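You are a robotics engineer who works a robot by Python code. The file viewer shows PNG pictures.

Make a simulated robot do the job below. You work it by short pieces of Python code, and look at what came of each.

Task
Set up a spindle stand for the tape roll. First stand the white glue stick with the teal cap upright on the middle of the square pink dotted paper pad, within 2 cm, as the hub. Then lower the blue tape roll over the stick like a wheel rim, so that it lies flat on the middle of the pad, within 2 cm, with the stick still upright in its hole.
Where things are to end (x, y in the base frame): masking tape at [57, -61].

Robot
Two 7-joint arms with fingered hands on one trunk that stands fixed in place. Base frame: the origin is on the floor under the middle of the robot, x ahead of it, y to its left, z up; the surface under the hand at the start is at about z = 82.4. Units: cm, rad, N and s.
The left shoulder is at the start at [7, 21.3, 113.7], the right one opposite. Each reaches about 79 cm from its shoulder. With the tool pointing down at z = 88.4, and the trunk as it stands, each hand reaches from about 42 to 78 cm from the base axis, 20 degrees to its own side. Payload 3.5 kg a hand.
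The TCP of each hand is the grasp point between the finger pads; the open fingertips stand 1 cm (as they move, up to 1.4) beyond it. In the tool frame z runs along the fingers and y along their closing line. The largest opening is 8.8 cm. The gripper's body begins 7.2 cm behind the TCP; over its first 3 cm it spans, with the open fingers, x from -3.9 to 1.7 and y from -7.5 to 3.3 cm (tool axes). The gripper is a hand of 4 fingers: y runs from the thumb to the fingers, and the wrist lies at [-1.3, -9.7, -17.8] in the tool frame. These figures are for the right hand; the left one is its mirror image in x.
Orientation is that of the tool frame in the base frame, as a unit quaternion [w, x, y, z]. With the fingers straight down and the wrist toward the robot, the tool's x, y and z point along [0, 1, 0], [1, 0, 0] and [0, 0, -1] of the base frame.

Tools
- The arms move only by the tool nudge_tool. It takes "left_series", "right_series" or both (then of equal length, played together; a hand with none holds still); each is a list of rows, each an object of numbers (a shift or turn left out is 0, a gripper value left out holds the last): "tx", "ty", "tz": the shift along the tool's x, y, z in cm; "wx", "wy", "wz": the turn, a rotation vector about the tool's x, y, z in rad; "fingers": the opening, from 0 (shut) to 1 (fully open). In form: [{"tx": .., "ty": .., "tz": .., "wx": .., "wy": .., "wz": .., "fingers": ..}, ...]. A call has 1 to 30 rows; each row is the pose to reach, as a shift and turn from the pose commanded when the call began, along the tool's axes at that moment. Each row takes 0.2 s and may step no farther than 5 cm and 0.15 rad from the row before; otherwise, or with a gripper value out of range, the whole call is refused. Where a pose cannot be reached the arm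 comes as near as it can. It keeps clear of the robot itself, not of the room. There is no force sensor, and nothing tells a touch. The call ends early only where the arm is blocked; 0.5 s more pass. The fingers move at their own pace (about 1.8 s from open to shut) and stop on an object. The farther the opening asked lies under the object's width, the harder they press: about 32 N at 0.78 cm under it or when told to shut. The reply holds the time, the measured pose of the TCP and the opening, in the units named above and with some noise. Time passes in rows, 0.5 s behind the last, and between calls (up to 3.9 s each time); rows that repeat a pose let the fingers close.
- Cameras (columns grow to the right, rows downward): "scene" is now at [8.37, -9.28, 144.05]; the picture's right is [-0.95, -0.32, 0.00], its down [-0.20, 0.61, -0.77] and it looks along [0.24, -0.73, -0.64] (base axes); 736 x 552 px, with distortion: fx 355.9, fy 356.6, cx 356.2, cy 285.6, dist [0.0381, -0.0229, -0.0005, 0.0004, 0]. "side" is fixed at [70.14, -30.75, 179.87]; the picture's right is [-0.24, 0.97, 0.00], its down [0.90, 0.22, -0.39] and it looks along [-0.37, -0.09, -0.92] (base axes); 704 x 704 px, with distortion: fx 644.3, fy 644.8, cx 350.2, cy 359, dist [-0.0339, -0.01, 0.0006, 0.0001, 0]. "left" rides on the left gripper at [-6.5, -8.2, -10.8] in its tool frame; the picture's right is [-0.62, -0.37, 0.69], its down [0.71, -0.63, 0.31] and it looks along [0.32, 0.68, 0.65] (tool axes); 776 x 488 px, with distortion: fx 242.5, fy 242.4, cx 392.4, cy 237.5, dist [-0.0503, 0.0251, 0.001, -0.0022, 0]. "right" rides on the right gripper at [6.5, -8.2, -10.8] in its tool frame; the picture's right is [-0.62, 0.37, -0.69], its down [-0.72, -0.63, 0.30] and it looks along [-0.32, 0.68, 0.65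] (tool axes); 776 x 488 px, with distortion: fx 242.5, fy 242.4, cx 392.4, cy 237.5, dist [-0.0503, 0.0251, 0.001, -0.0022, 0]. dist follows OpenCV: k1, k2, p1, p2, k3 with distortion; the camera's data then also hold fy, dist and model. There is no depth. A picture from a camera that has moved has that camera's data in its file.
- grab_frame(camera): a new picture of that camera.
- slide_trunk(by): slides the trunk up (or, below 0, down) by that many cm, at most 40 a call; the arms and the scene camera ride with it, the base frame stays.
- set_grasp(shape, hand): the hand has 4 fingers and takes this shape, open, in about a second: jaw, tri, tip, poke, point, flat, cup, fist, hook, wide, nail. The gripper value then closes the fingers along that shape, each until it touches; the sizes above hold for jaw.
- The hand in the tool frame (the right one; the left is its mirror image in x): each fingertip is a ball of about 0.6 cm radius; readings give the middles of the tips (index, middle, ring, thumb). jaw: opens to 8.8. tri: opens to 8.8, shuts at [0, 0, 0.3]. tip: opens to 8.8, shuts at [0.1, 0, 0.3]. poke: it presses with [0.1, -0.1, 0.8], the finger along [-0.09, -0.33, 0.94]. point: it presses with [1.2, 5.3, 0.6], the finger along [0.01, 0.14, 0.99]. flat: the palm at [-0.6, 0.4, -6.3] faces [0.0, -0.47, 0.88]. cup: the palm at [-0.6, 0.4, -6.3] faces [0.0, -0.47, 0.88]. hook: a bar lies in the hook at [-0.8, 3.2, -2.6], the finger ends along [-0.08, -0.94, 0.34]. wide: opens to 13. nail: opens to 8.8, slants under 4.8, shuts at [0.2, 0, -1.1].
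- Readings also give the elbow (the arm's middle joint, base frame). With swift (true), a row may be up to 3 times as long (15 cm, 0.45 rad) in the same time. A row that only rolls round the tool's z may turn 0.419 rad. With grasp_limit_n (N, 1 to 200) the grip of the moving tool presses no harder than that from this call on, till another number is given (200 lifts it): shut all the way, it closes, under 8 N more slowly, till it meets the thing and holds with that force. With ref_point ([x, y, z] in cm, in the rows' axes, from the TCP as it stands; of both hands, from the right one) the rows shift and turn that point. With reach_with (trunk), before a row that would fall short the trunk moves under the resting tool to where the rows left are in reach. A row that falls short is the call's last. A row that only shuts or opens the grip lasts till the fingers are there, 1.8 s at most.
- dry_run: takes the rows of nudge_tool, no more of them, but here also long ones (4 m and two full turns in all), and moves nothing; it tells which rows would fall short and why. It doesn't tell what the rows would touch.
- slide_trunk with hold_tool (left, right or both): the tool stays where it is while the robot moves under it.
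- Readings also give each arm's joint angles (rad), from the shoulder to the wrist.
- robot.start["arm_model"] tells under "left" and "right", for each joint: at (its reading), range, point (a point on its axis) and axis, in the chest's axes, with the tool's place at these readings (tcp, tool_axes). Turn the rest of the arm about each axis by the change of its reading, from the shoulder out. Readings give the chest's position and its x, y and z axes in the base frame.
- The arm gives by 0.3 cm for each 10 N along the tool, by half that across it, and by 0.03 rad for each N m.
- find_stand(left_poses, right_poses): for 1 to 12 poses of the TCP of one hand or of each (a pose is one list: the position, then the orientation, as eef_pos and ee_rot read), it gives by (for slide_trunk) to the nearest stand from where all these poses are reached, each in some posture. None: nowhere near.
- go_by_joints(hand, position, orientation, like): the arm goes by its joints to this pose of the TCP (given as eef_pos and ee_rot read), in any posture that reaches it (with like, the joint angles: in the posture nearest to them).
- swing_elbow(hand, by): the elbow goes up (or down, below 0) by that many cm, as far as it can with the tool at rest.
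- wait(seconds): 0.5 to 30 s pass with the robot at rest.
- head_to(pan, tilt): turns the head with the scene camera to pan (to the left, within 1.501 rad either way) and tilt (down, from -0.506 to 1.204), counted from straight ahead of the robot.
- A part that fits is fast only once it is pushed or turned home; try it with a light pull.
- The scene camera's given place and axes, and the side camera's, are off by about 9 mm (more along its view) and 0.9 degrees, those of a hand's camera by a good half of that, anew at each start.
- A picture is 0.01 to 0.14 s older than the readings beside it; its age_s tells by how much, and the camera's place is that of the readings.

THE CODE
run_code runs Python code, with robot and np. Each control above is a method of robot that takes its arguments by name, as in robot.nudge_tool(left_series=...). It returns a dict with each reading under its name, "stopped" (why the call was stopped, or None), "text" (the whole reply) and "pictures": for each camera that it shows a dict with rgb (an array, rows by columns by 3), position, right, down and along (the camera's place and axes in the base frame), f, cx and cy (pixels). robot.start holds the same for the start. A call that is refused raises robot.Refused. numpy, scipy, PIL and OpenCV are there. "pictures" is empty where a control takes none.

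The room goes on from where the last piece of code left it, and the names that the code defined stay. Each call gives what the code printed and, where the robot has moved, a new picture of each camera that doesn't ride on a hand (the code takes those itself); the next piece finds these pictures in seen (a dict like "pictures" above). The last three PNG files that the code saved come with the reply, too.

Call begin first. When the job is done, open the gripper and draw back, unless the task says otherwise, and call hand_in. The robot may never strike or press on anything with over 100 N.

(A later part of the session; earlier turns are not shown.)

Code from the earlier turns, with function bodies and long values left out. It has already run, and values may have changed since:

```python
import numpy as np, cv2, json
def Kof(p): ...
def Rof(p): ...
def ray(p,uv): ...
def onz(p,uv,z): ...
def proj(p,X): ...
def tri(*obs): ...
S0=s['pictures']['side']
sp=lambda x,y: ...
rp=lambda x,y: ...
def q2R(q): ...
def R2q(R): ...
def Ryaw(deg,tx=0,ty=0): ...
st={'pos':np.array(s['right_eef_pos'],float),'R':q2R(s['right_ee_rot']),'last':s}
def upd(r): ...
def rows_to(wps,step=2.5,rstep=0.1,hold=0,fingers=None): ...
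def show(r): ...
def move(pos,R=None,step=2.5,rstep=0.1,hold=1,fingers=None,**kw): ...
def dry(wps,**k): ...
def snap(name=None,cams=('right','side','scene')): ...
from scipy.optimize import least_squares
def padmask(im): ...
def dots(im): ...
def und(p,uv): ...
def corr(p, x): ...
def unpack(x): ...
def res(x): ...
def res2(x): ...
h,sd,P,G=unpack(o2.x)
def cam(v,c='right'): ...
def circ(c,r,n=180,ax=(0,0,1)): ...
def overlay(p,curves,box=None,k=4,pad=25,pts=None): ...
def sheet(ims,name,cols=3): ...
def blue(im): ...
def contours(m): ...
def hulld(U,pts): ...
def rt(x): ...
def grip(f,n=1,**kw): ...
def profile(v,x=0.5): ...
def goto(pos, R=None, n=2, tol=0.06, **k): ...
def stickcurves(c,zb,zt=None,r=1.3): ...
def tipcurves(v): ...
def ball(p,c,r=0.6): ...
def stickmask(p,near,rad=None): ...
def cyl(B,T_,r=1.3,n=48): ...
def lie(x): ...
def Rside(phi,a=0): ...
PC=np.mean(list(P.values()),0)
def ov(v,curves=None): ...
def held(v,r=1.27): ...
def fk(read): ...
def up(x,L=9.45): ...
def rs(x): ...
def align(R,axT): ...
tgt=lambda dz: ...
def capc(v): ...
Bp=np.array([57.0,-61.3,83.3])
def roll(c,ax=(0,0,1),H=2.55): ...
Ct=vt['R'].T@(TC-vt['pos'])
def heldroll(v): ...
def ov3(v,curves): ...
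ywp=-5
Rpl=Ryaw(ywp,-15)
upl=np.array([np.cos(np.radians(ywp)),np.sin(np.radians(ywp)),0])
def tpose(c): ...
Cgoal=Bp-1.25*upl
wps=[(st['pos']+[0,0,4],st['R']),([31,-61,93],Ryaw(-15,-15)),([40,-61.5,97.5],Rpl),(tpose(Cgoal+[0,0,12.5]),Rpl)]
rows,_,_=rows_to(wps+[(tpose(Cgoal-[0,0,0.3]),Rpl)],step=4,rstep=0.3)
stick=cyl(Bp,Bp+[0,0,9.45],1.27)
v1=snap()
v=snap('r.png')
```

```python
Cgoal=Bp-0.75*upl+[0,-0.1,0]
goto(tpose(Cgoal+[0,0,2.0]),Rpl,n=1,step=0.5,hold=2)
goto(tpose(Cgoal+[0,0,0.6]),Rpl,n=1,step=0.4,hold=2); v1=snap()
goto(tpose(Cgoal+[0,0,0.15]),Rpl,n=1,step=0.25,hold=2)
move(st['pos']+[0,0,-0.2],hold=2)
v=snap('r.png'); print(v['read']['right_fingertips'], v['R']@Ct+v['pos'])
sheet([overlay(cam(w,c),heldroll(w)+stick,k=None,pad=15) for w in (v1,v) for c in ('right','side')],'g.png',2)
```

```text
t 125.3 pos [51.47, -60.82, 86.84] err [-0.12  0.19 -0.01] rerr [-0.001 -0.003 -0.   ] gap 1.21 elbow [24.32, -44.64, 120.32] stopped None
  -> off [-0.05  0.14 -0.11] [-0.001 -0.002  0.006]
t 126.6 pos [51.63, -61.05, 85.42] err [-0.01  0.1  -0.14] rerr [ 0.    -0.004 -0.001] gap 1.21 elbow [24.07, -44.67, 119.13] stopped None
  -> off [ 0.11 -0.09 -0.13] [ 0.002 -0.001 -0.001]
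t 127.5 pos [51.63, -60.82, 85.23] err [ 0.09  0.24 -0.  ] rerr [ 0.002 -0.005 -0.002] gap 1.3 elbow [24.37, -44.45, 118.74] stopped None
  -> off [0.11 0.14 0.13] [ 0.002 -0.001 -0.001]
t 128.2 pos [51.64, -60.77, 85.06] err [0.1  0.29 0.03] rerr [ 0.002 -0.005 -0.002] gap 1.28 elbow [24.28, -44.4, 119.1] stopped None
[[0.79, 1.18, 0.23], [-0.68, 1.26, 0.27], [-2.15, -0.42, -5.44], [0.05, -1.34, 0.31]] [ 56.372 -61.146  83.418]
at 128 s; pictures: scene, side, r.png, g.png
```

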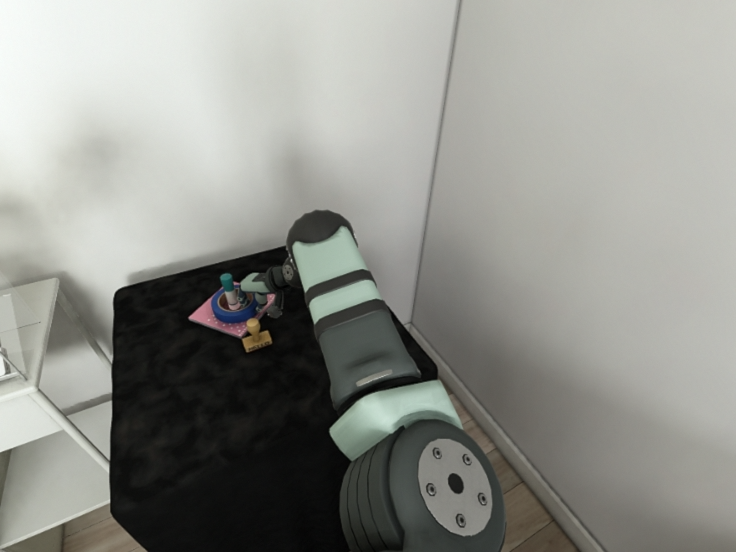

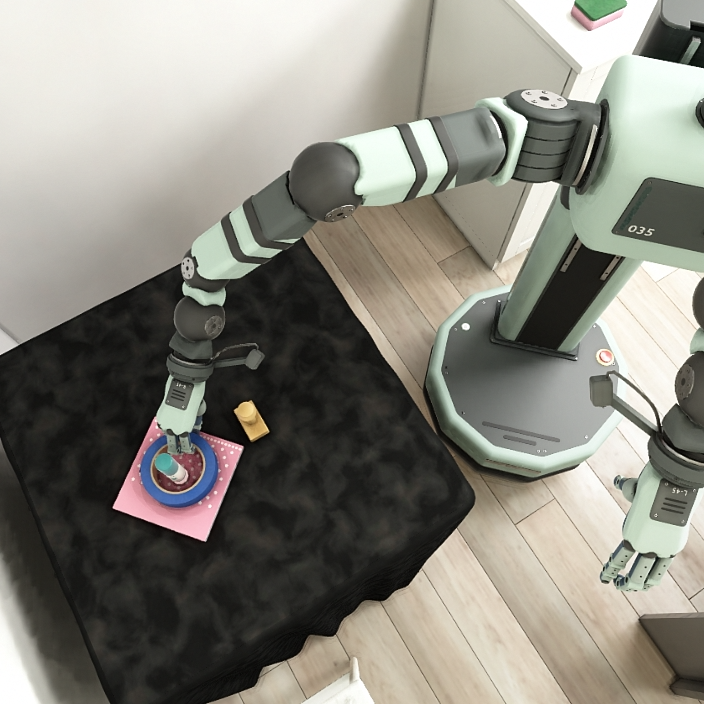

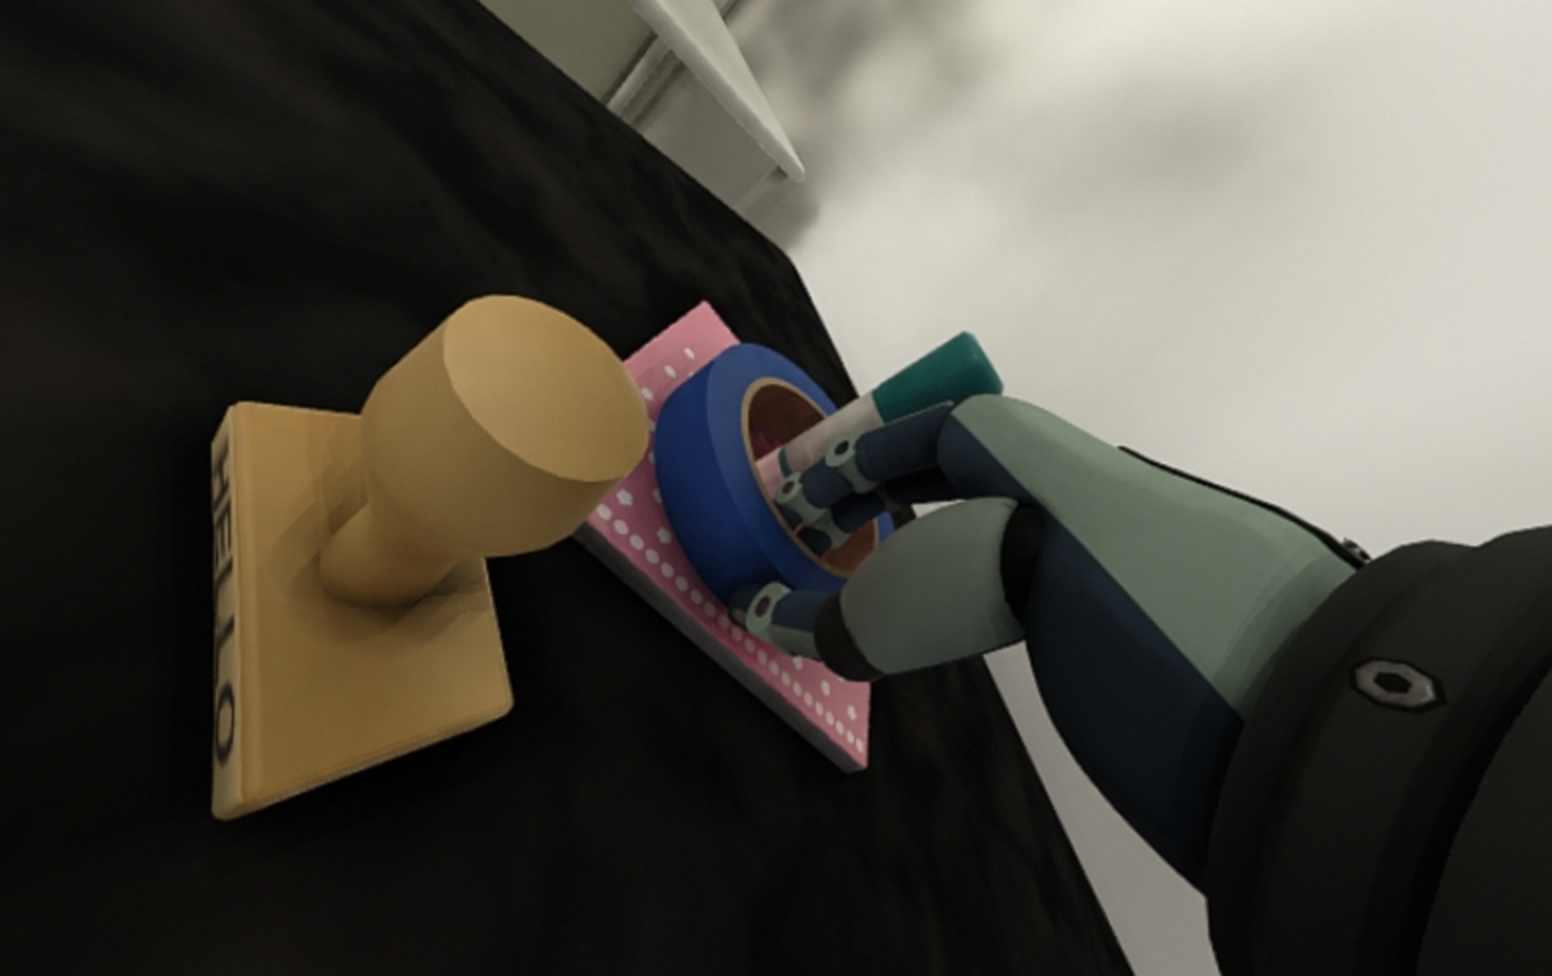

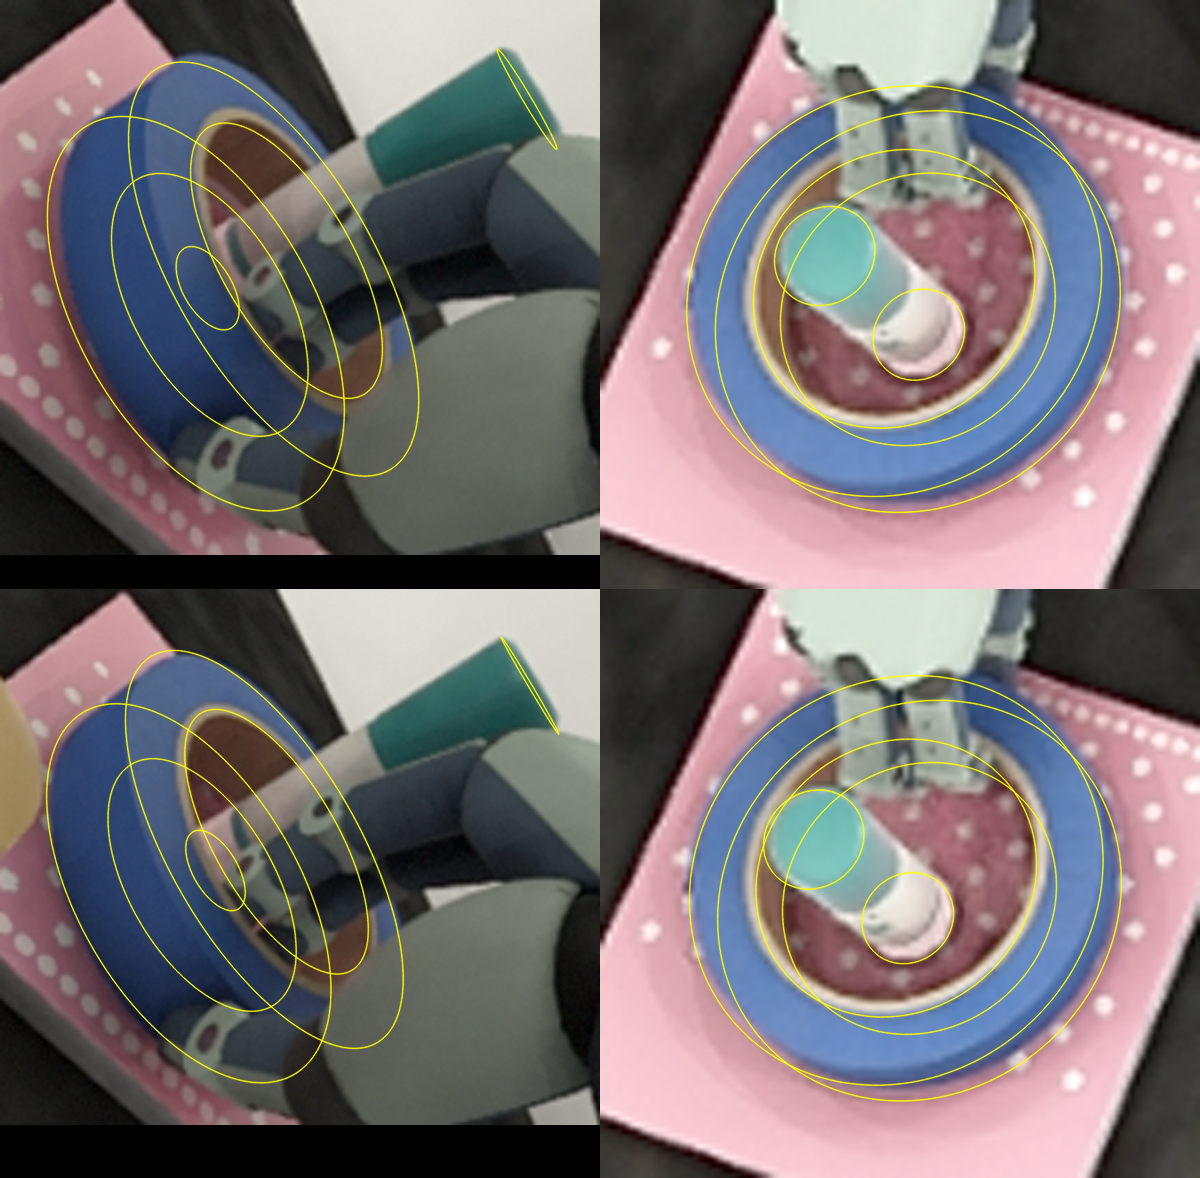

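```python
move(st['pos']+[0,0,-0.2],hold=2)
r=robot.nudge_tool(right_series=[{'fingers':f} for f in (0.22,0.29,0.29)]); upd(r); show(r); print(r['right_fingertips'])
r=robot.wait(seconds=1); upd(r); print(r['right_fingertips'])
v=snap('r.png'); Cr=np.array([*(v['R']@Ct+v['pos'])[:2],83.3]); print(Cr)
print(np.linalg.norm((tipcurves(v)-Cr)[:,:2],axis=1),tipcurves(v)[:,2])
sheet([overlay(cam(w,c),roll(Cr)+stick,k=None,pad=15) for w in (v,) for c in ('right','side')],'g.png',2)
```

```text
t 128.9 pos [51.59, -60.79, 85.01] err [0.05 0.27 0.18] rerr [ 0.002 -0.008 -0.002] gap 1.28 elbow [24.49, -44.54, 118.88] stopped None
t 130.9 pos [51.52, -60.79, 84.91] err [-0.02  0.27  0.08] rerr [ 0.002 -0.008 -0.002] gap 2.55 elbow [24.49, -44.54, 118.88] stopped None
[[0.79, 1.92, 0.33], [-0.73, 1.9, 0.32], [-2.07, -0.59, -4.73], [0.02, -1.96, 0.3]]
[[0.79, 1.92, 0.33], [-0.73, 1.9, 0.32], [-2.07, -0.59, -4.73], [0.01, -2.01, 0.13]]
[ 56.256 -61.156  83.3  ]
[2.909 2.937 6.896 6.656] [85.067 85.068 89.286 84.227]
at 132 s; pictures: scene, side, r.png, g.png
```

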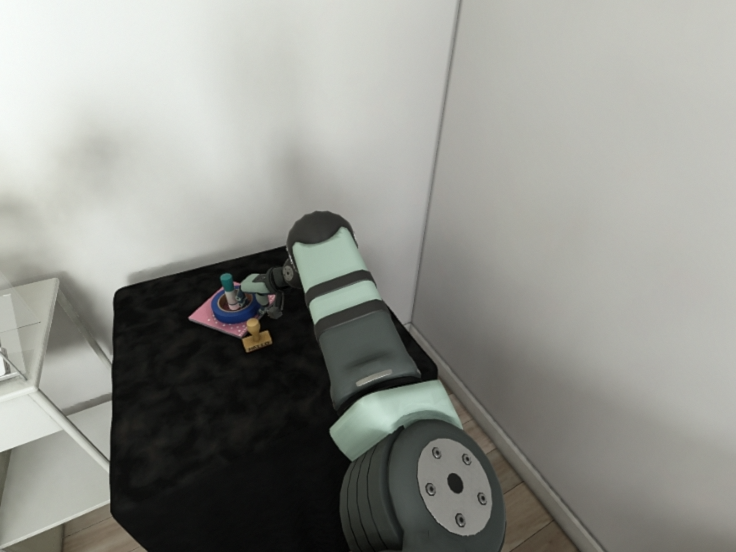

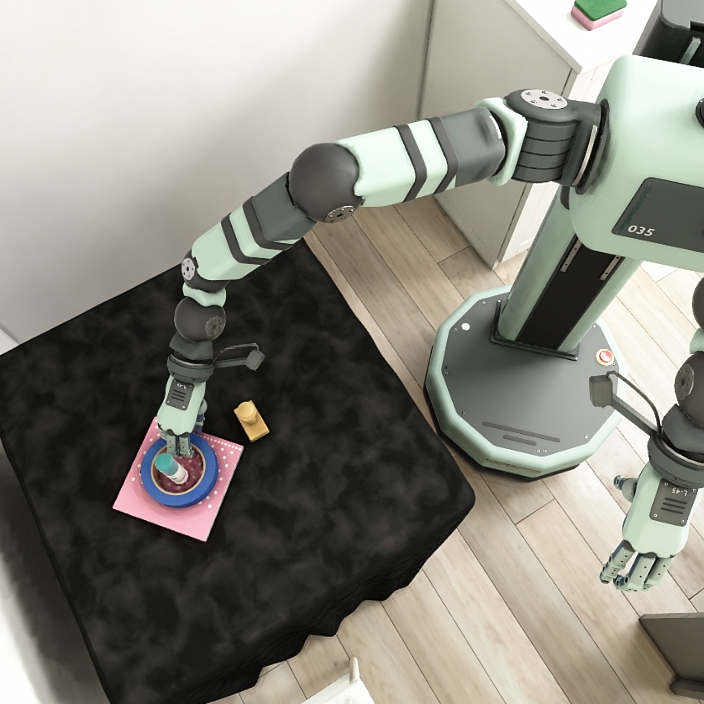

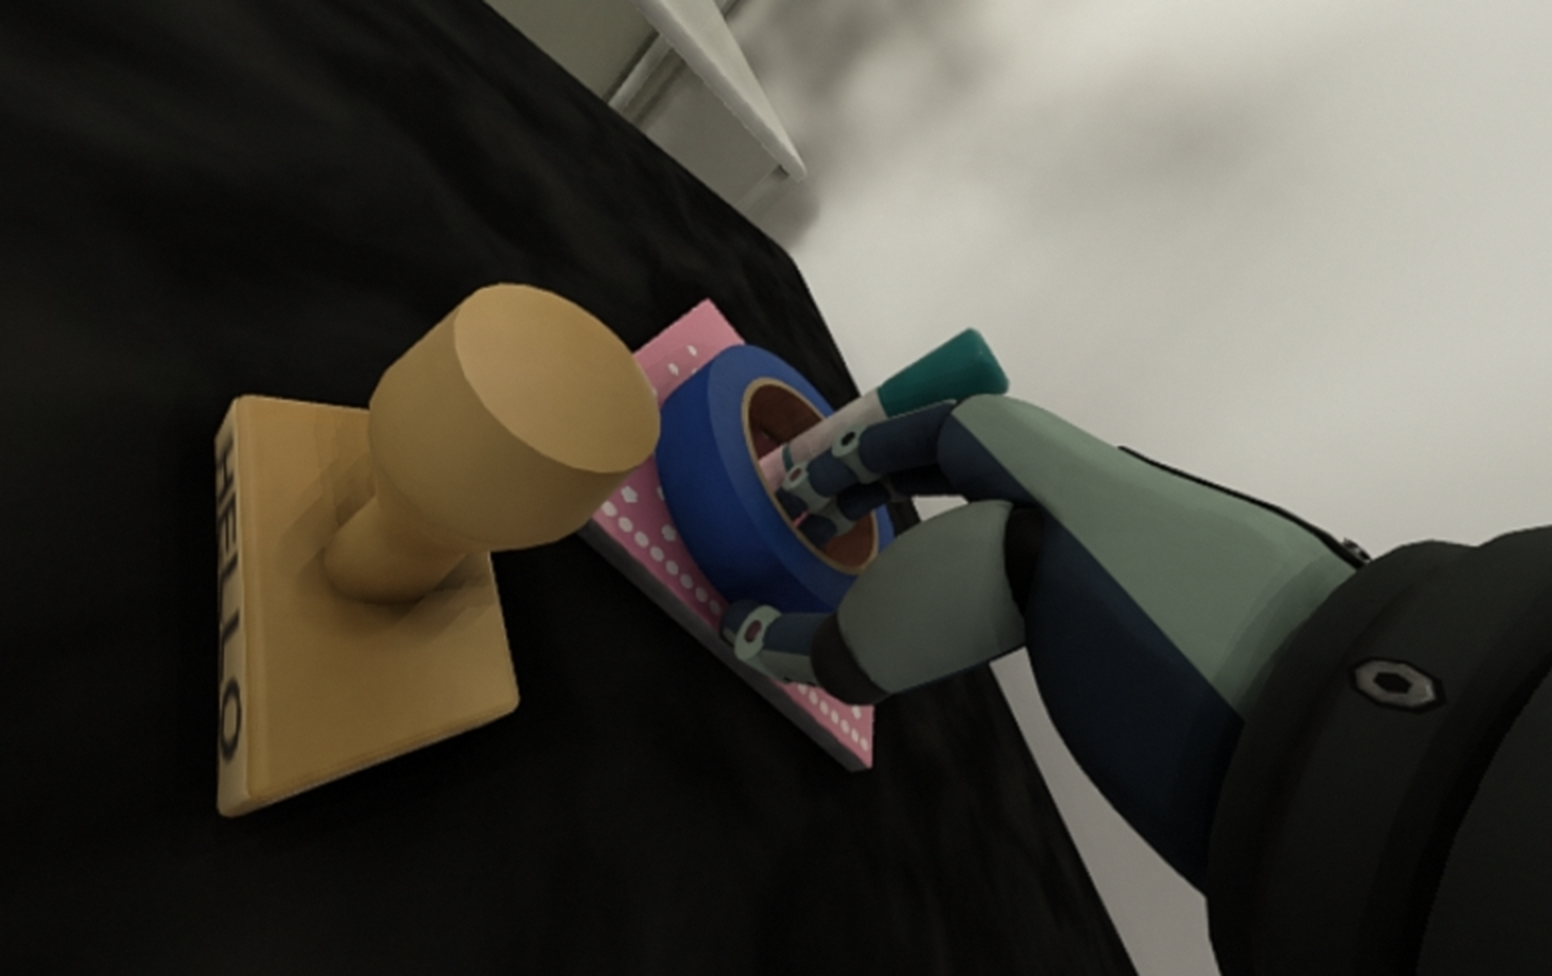

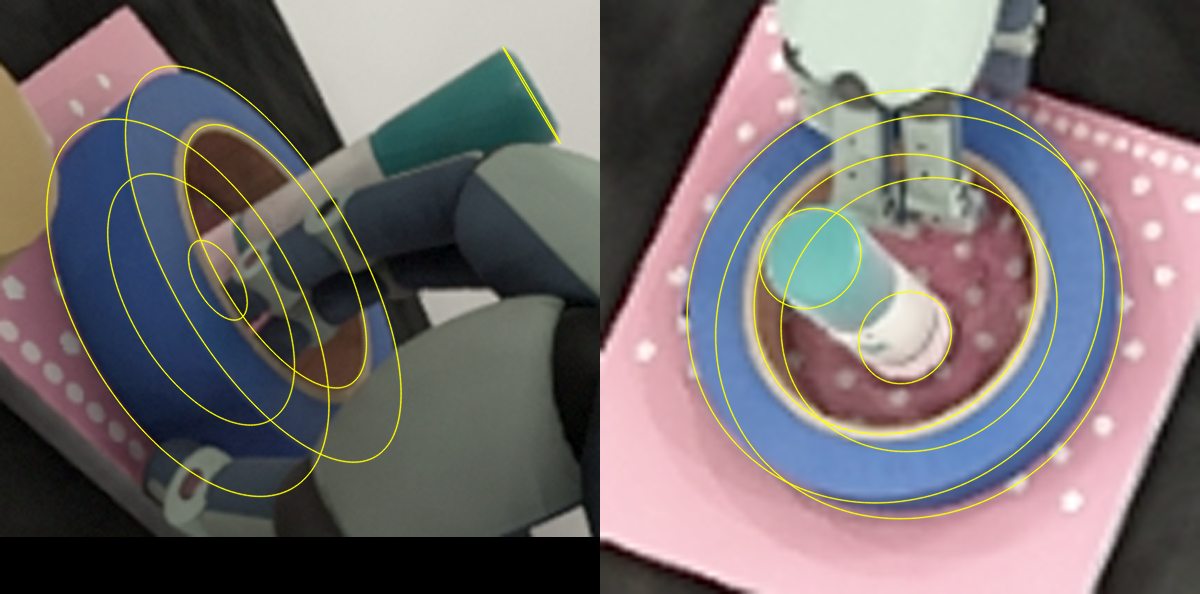

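```python
move(st['pos']+[0,0,2.2]-0.15*upl,step=0.45)
move(st['pos']+[0,0,3]-0.9*upl,step=0.7)
move(st['pos']+[0,0,9]-3.5*upl,step=1.5)
v1=snap('r.png')
move([44,-56,104],Ryaw(-35,-5),step=2); v2=snap('r2.png')
obs=[cam(v2,'side'),cam(v1),cam(v2)]
sheet([overlay(p,roll(Cr)+stick+[np.array([P[k] for k in 'ABCDA'])],k=None,pad=10) for p in obs],'g.png',2)
```

```text
t 133.4 pos [51.21, -60.99, 87.1] err [-0.18  0.06  0.07] rerr [ 0.002 -0.008 -0.002] gap 2.54 elbow [24.19, -44.52, 120.67] stopped None
t 134.8 pos [50.28, -60.63, 89.98] err [-0.21  0.34 -0.05] rerr [ 0.002 -0.008 -0.002] gap 2.54 elbow [23.86, -43.76, 123.38] stopped None
t 136.5 pos [46.9, -60.53, 98.93] err [-0.1   0.13 -0.1 ] rerr [ 0.002 -0.008 -0.002] gap 2.54 elbow [20.88, -41.79, 130.3] stopped None
t 138.5 pos [44.03, -55.84, 104.08] err [0.03 0.16 0.08] rerr [ 0.002 -0.005  0.004] gap 2.54 elbow [22.71, -29.29, 137.55] stopped None
at 139 s; pictures: scene, side, r.png, r2.png, g.png
```

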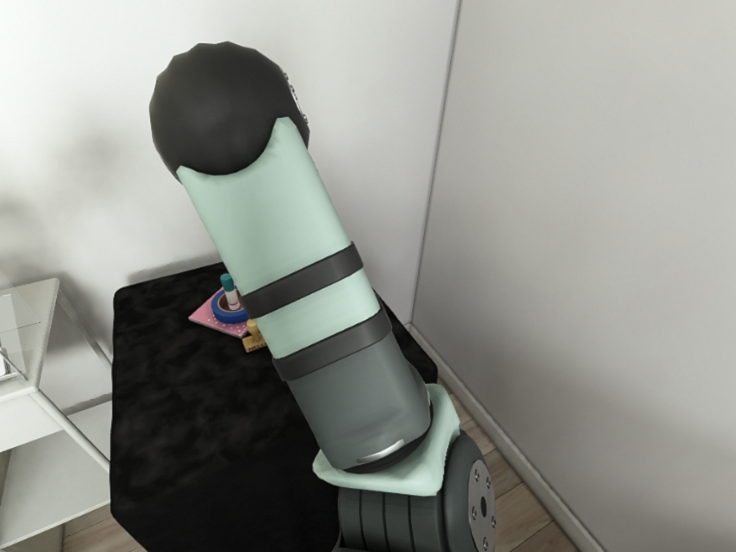

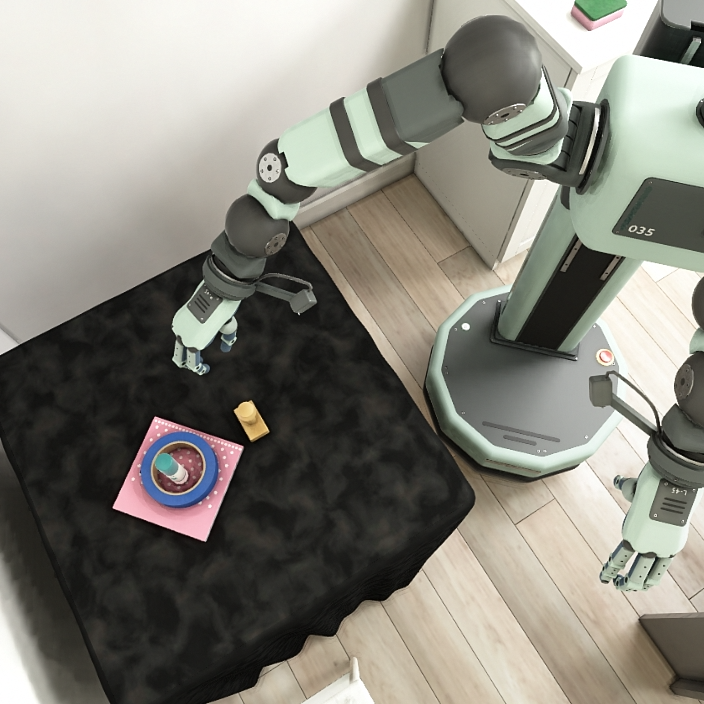

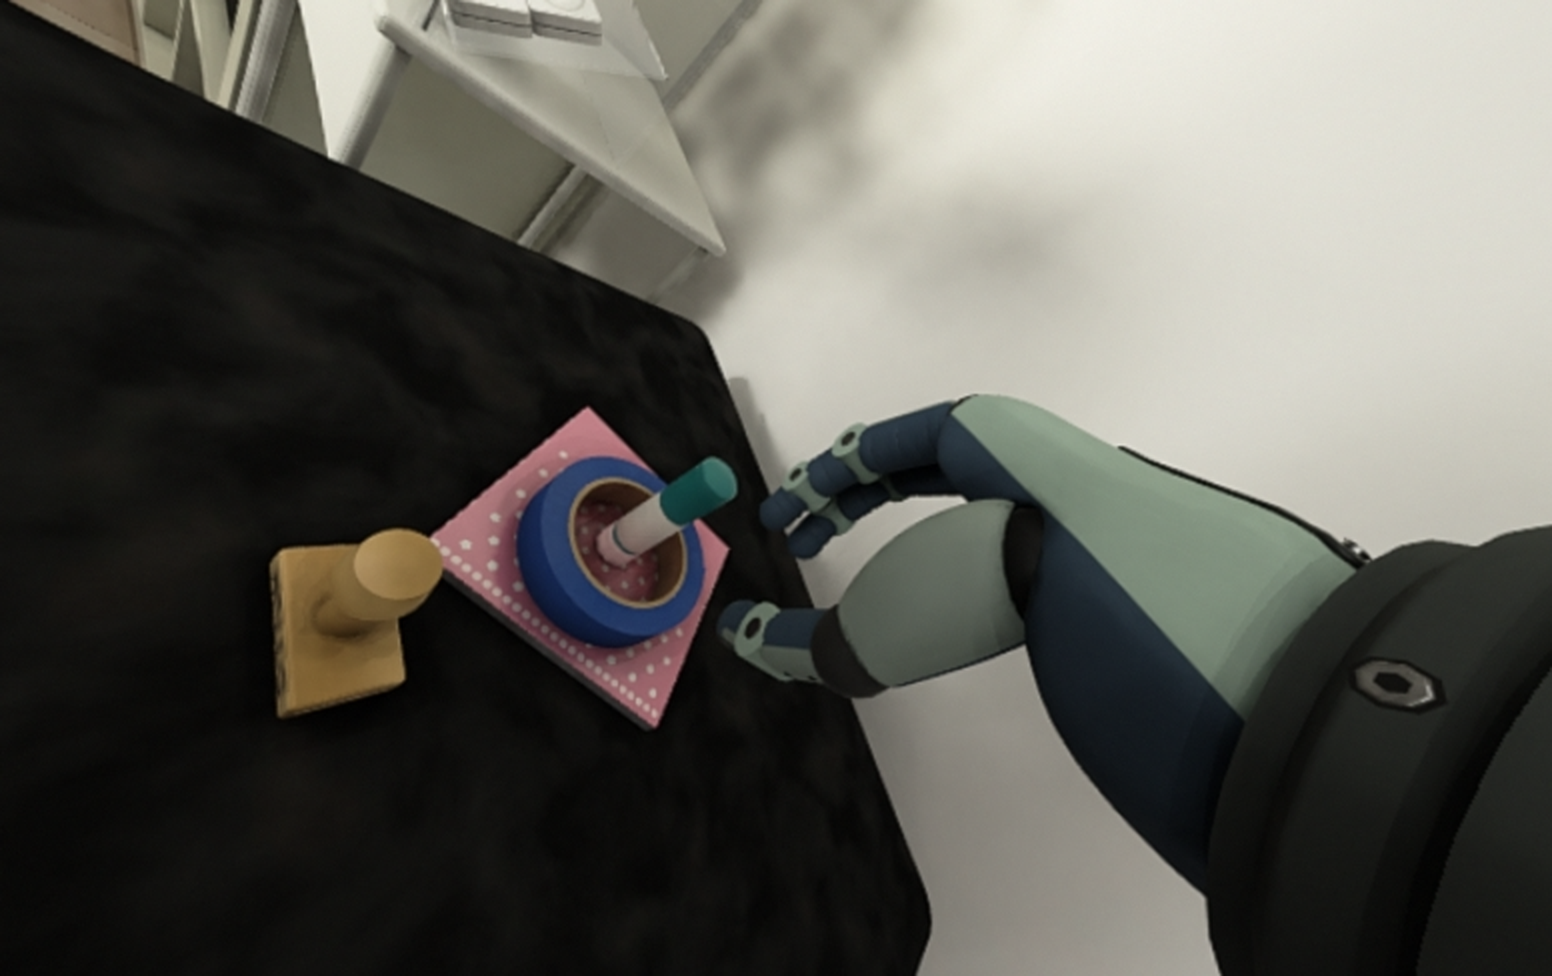

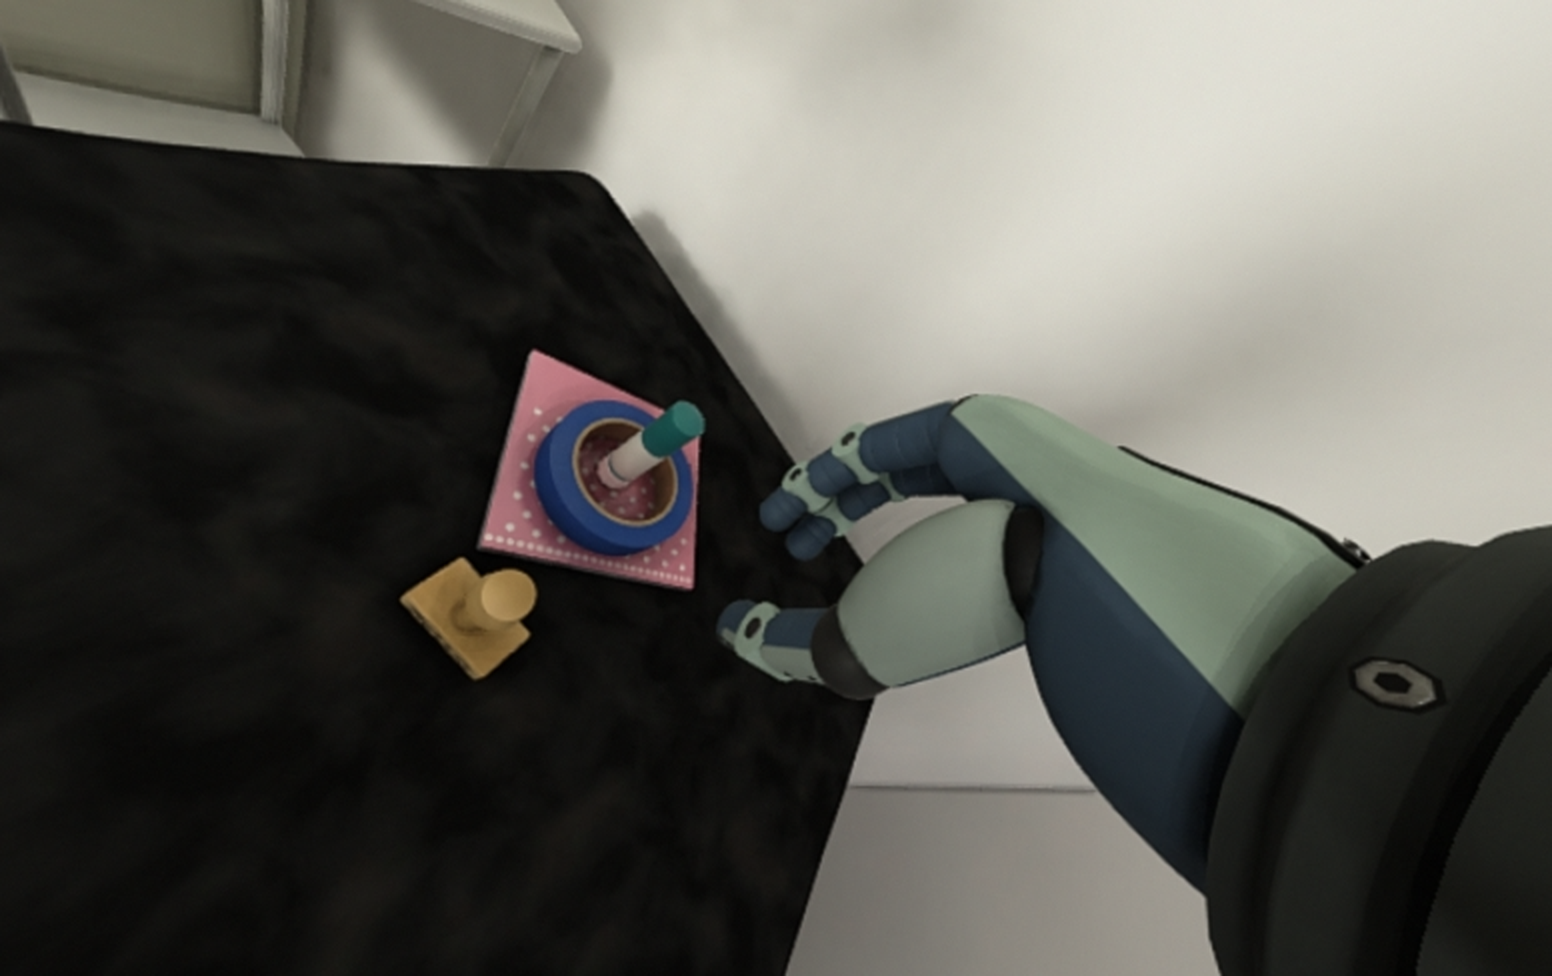

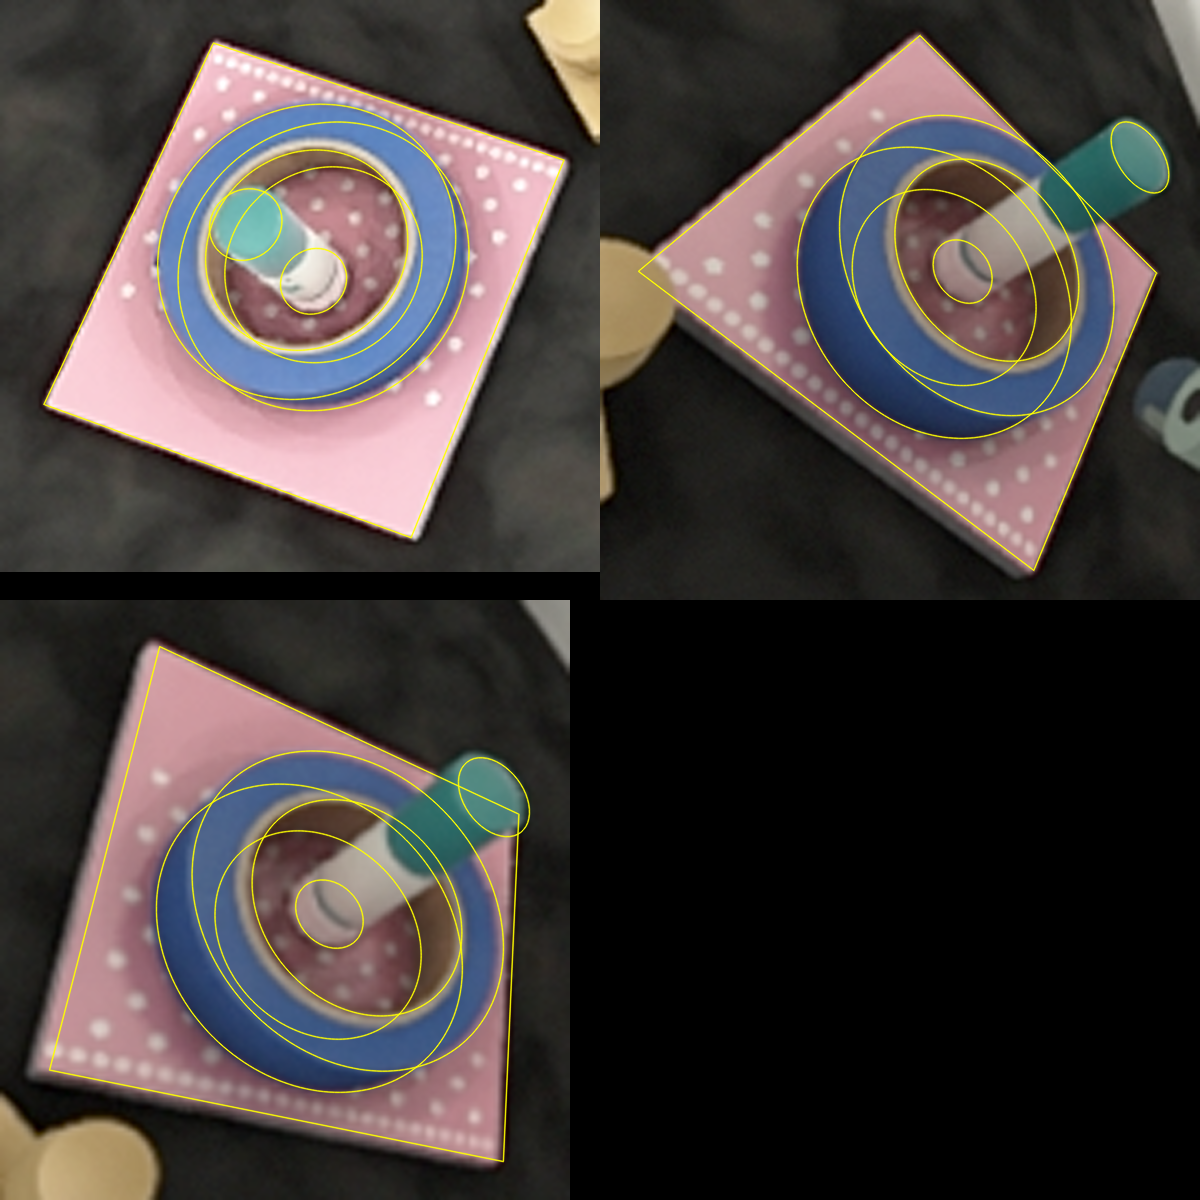

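```python
move([38,-53,110],Ryaw(-25,0),step=2,fingers=1.0,hold=5)
r=robot.wait(seconds=3); upd(r); vf=snap()
def ringfit(ps):
    data=[]
    for p in ps:
        im=p['rgb'].astype(float); m=(im[...,2]>im[...,0]*1.6)&(im[...,2]>im[...,1]*1.35)&(im[...,2]>45)
        c=proj(p,Cr)[0]; yy,xx=np.nonzero(m); k=np.hypot(xx-c[0],yy-c[1])<70
        H=cv2.convexHull(np.c_[xx[k],yy[k]].astype(np.float32))[:,0].astype(float); data.append((p,H))
    f=lambda x: np.concatenate([hulld(proj(p,np.vstack([circ([x[0],x[1],83.35],x[2],90),circ([x[0],x[1],85.9],x[2],90)])),H) for p,H in data])
    o=least_squares(f,[56.2,-61.1,5.6],loss='soft_l1',diff_step=1e-4); return o.x
for ps in ([cam(vf,'side')],[cam(v1)],[cam(vf)]):
    x=ringfit(ps); print('roll',x,'from pad centre',round(np.linalg.norm(x[:2]-PC[:2]),2),'from (57,-61)',round(np.linalg.norm(x[:2]-[57,-61]),2))
top=tri((cam(v1),rp(718,480)),(cam(v2),rp(687,419)),(cam(vf,'side'),(164,462))); print('stick top',top,'from pad centre',np.linalg.norm(top[0][:2]-PC[:2]))
a=cv2.resize(S0['rgb'][385:560,95:290],None,fx=4,fy=4,interpolation=cv2.INTER_CUBIC); b=cv2.resize(vf['side']['rgb'][385:560,95:290],None,fx=4,fy=4,interpolation=cv2.INTER_CUBIC)
sheet([a,b],'f.png',2)
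```

```text
t 140.6 pos [37.78, -52.93, 109.94] err [-0.22  0.07 -0.06] rerr [-0.007  0.     0.002] gap 8.17 elbow [19.44, -26.16, 140.11] stopped None
roll [ 56.14  -61.208   5.458] from pad centre 0.96 from (57,-61) 0.88
roll [ 56.191 -61.155   5.41 ] from pad centre 0.93 from (57,-61) 0.82
roll [ 56.206 -61.19    5.346] from pad centre 0.9 from (57,-61) 0.82
stick top (array([ 56.97, -61.13,  92.65]), [0.11, 0.11, 0.04]) from pad centre 0.3642533523035176
at 144 s; pictures: scene, side, f.png
```

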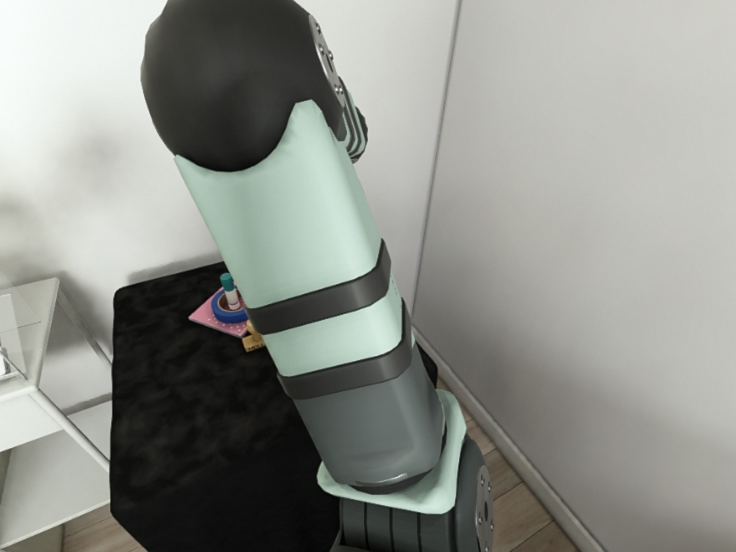

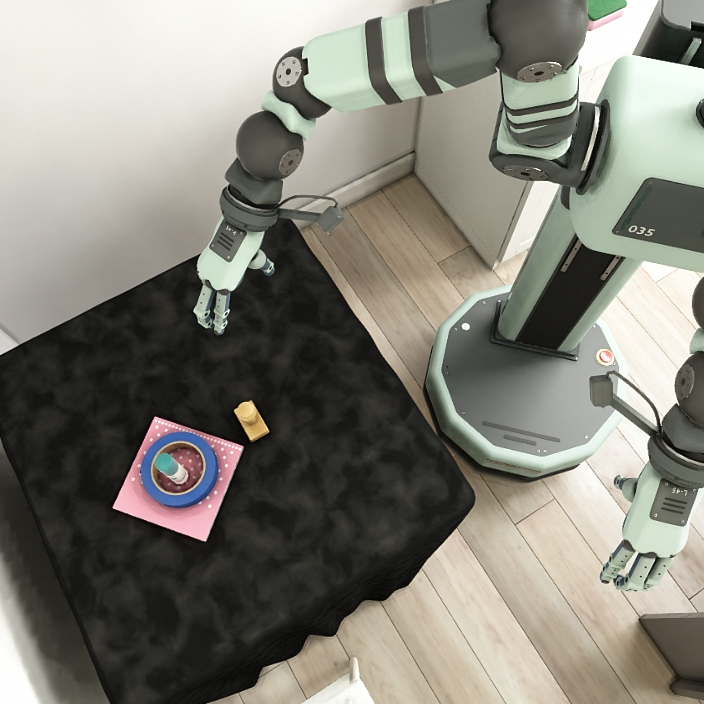

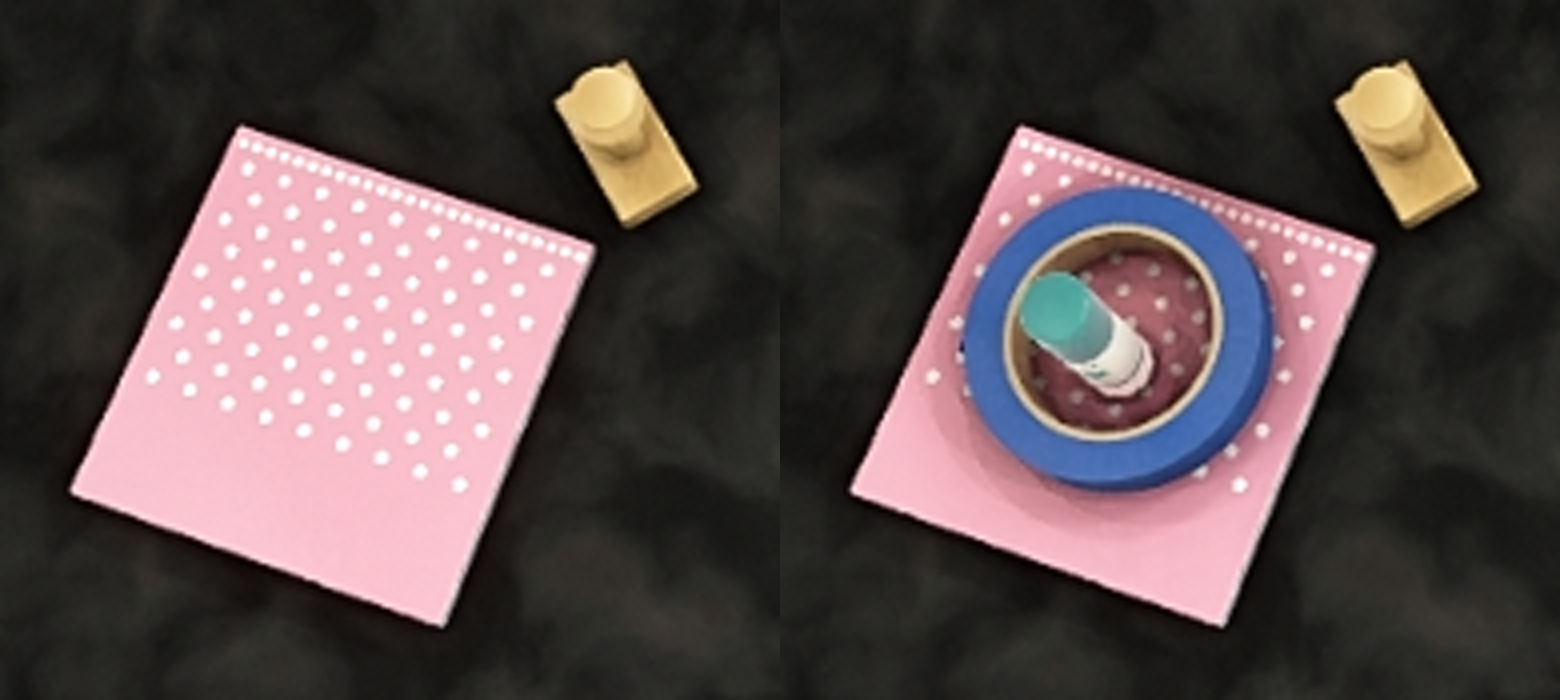

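Request:
hand_in()

```text
Handed in.
```

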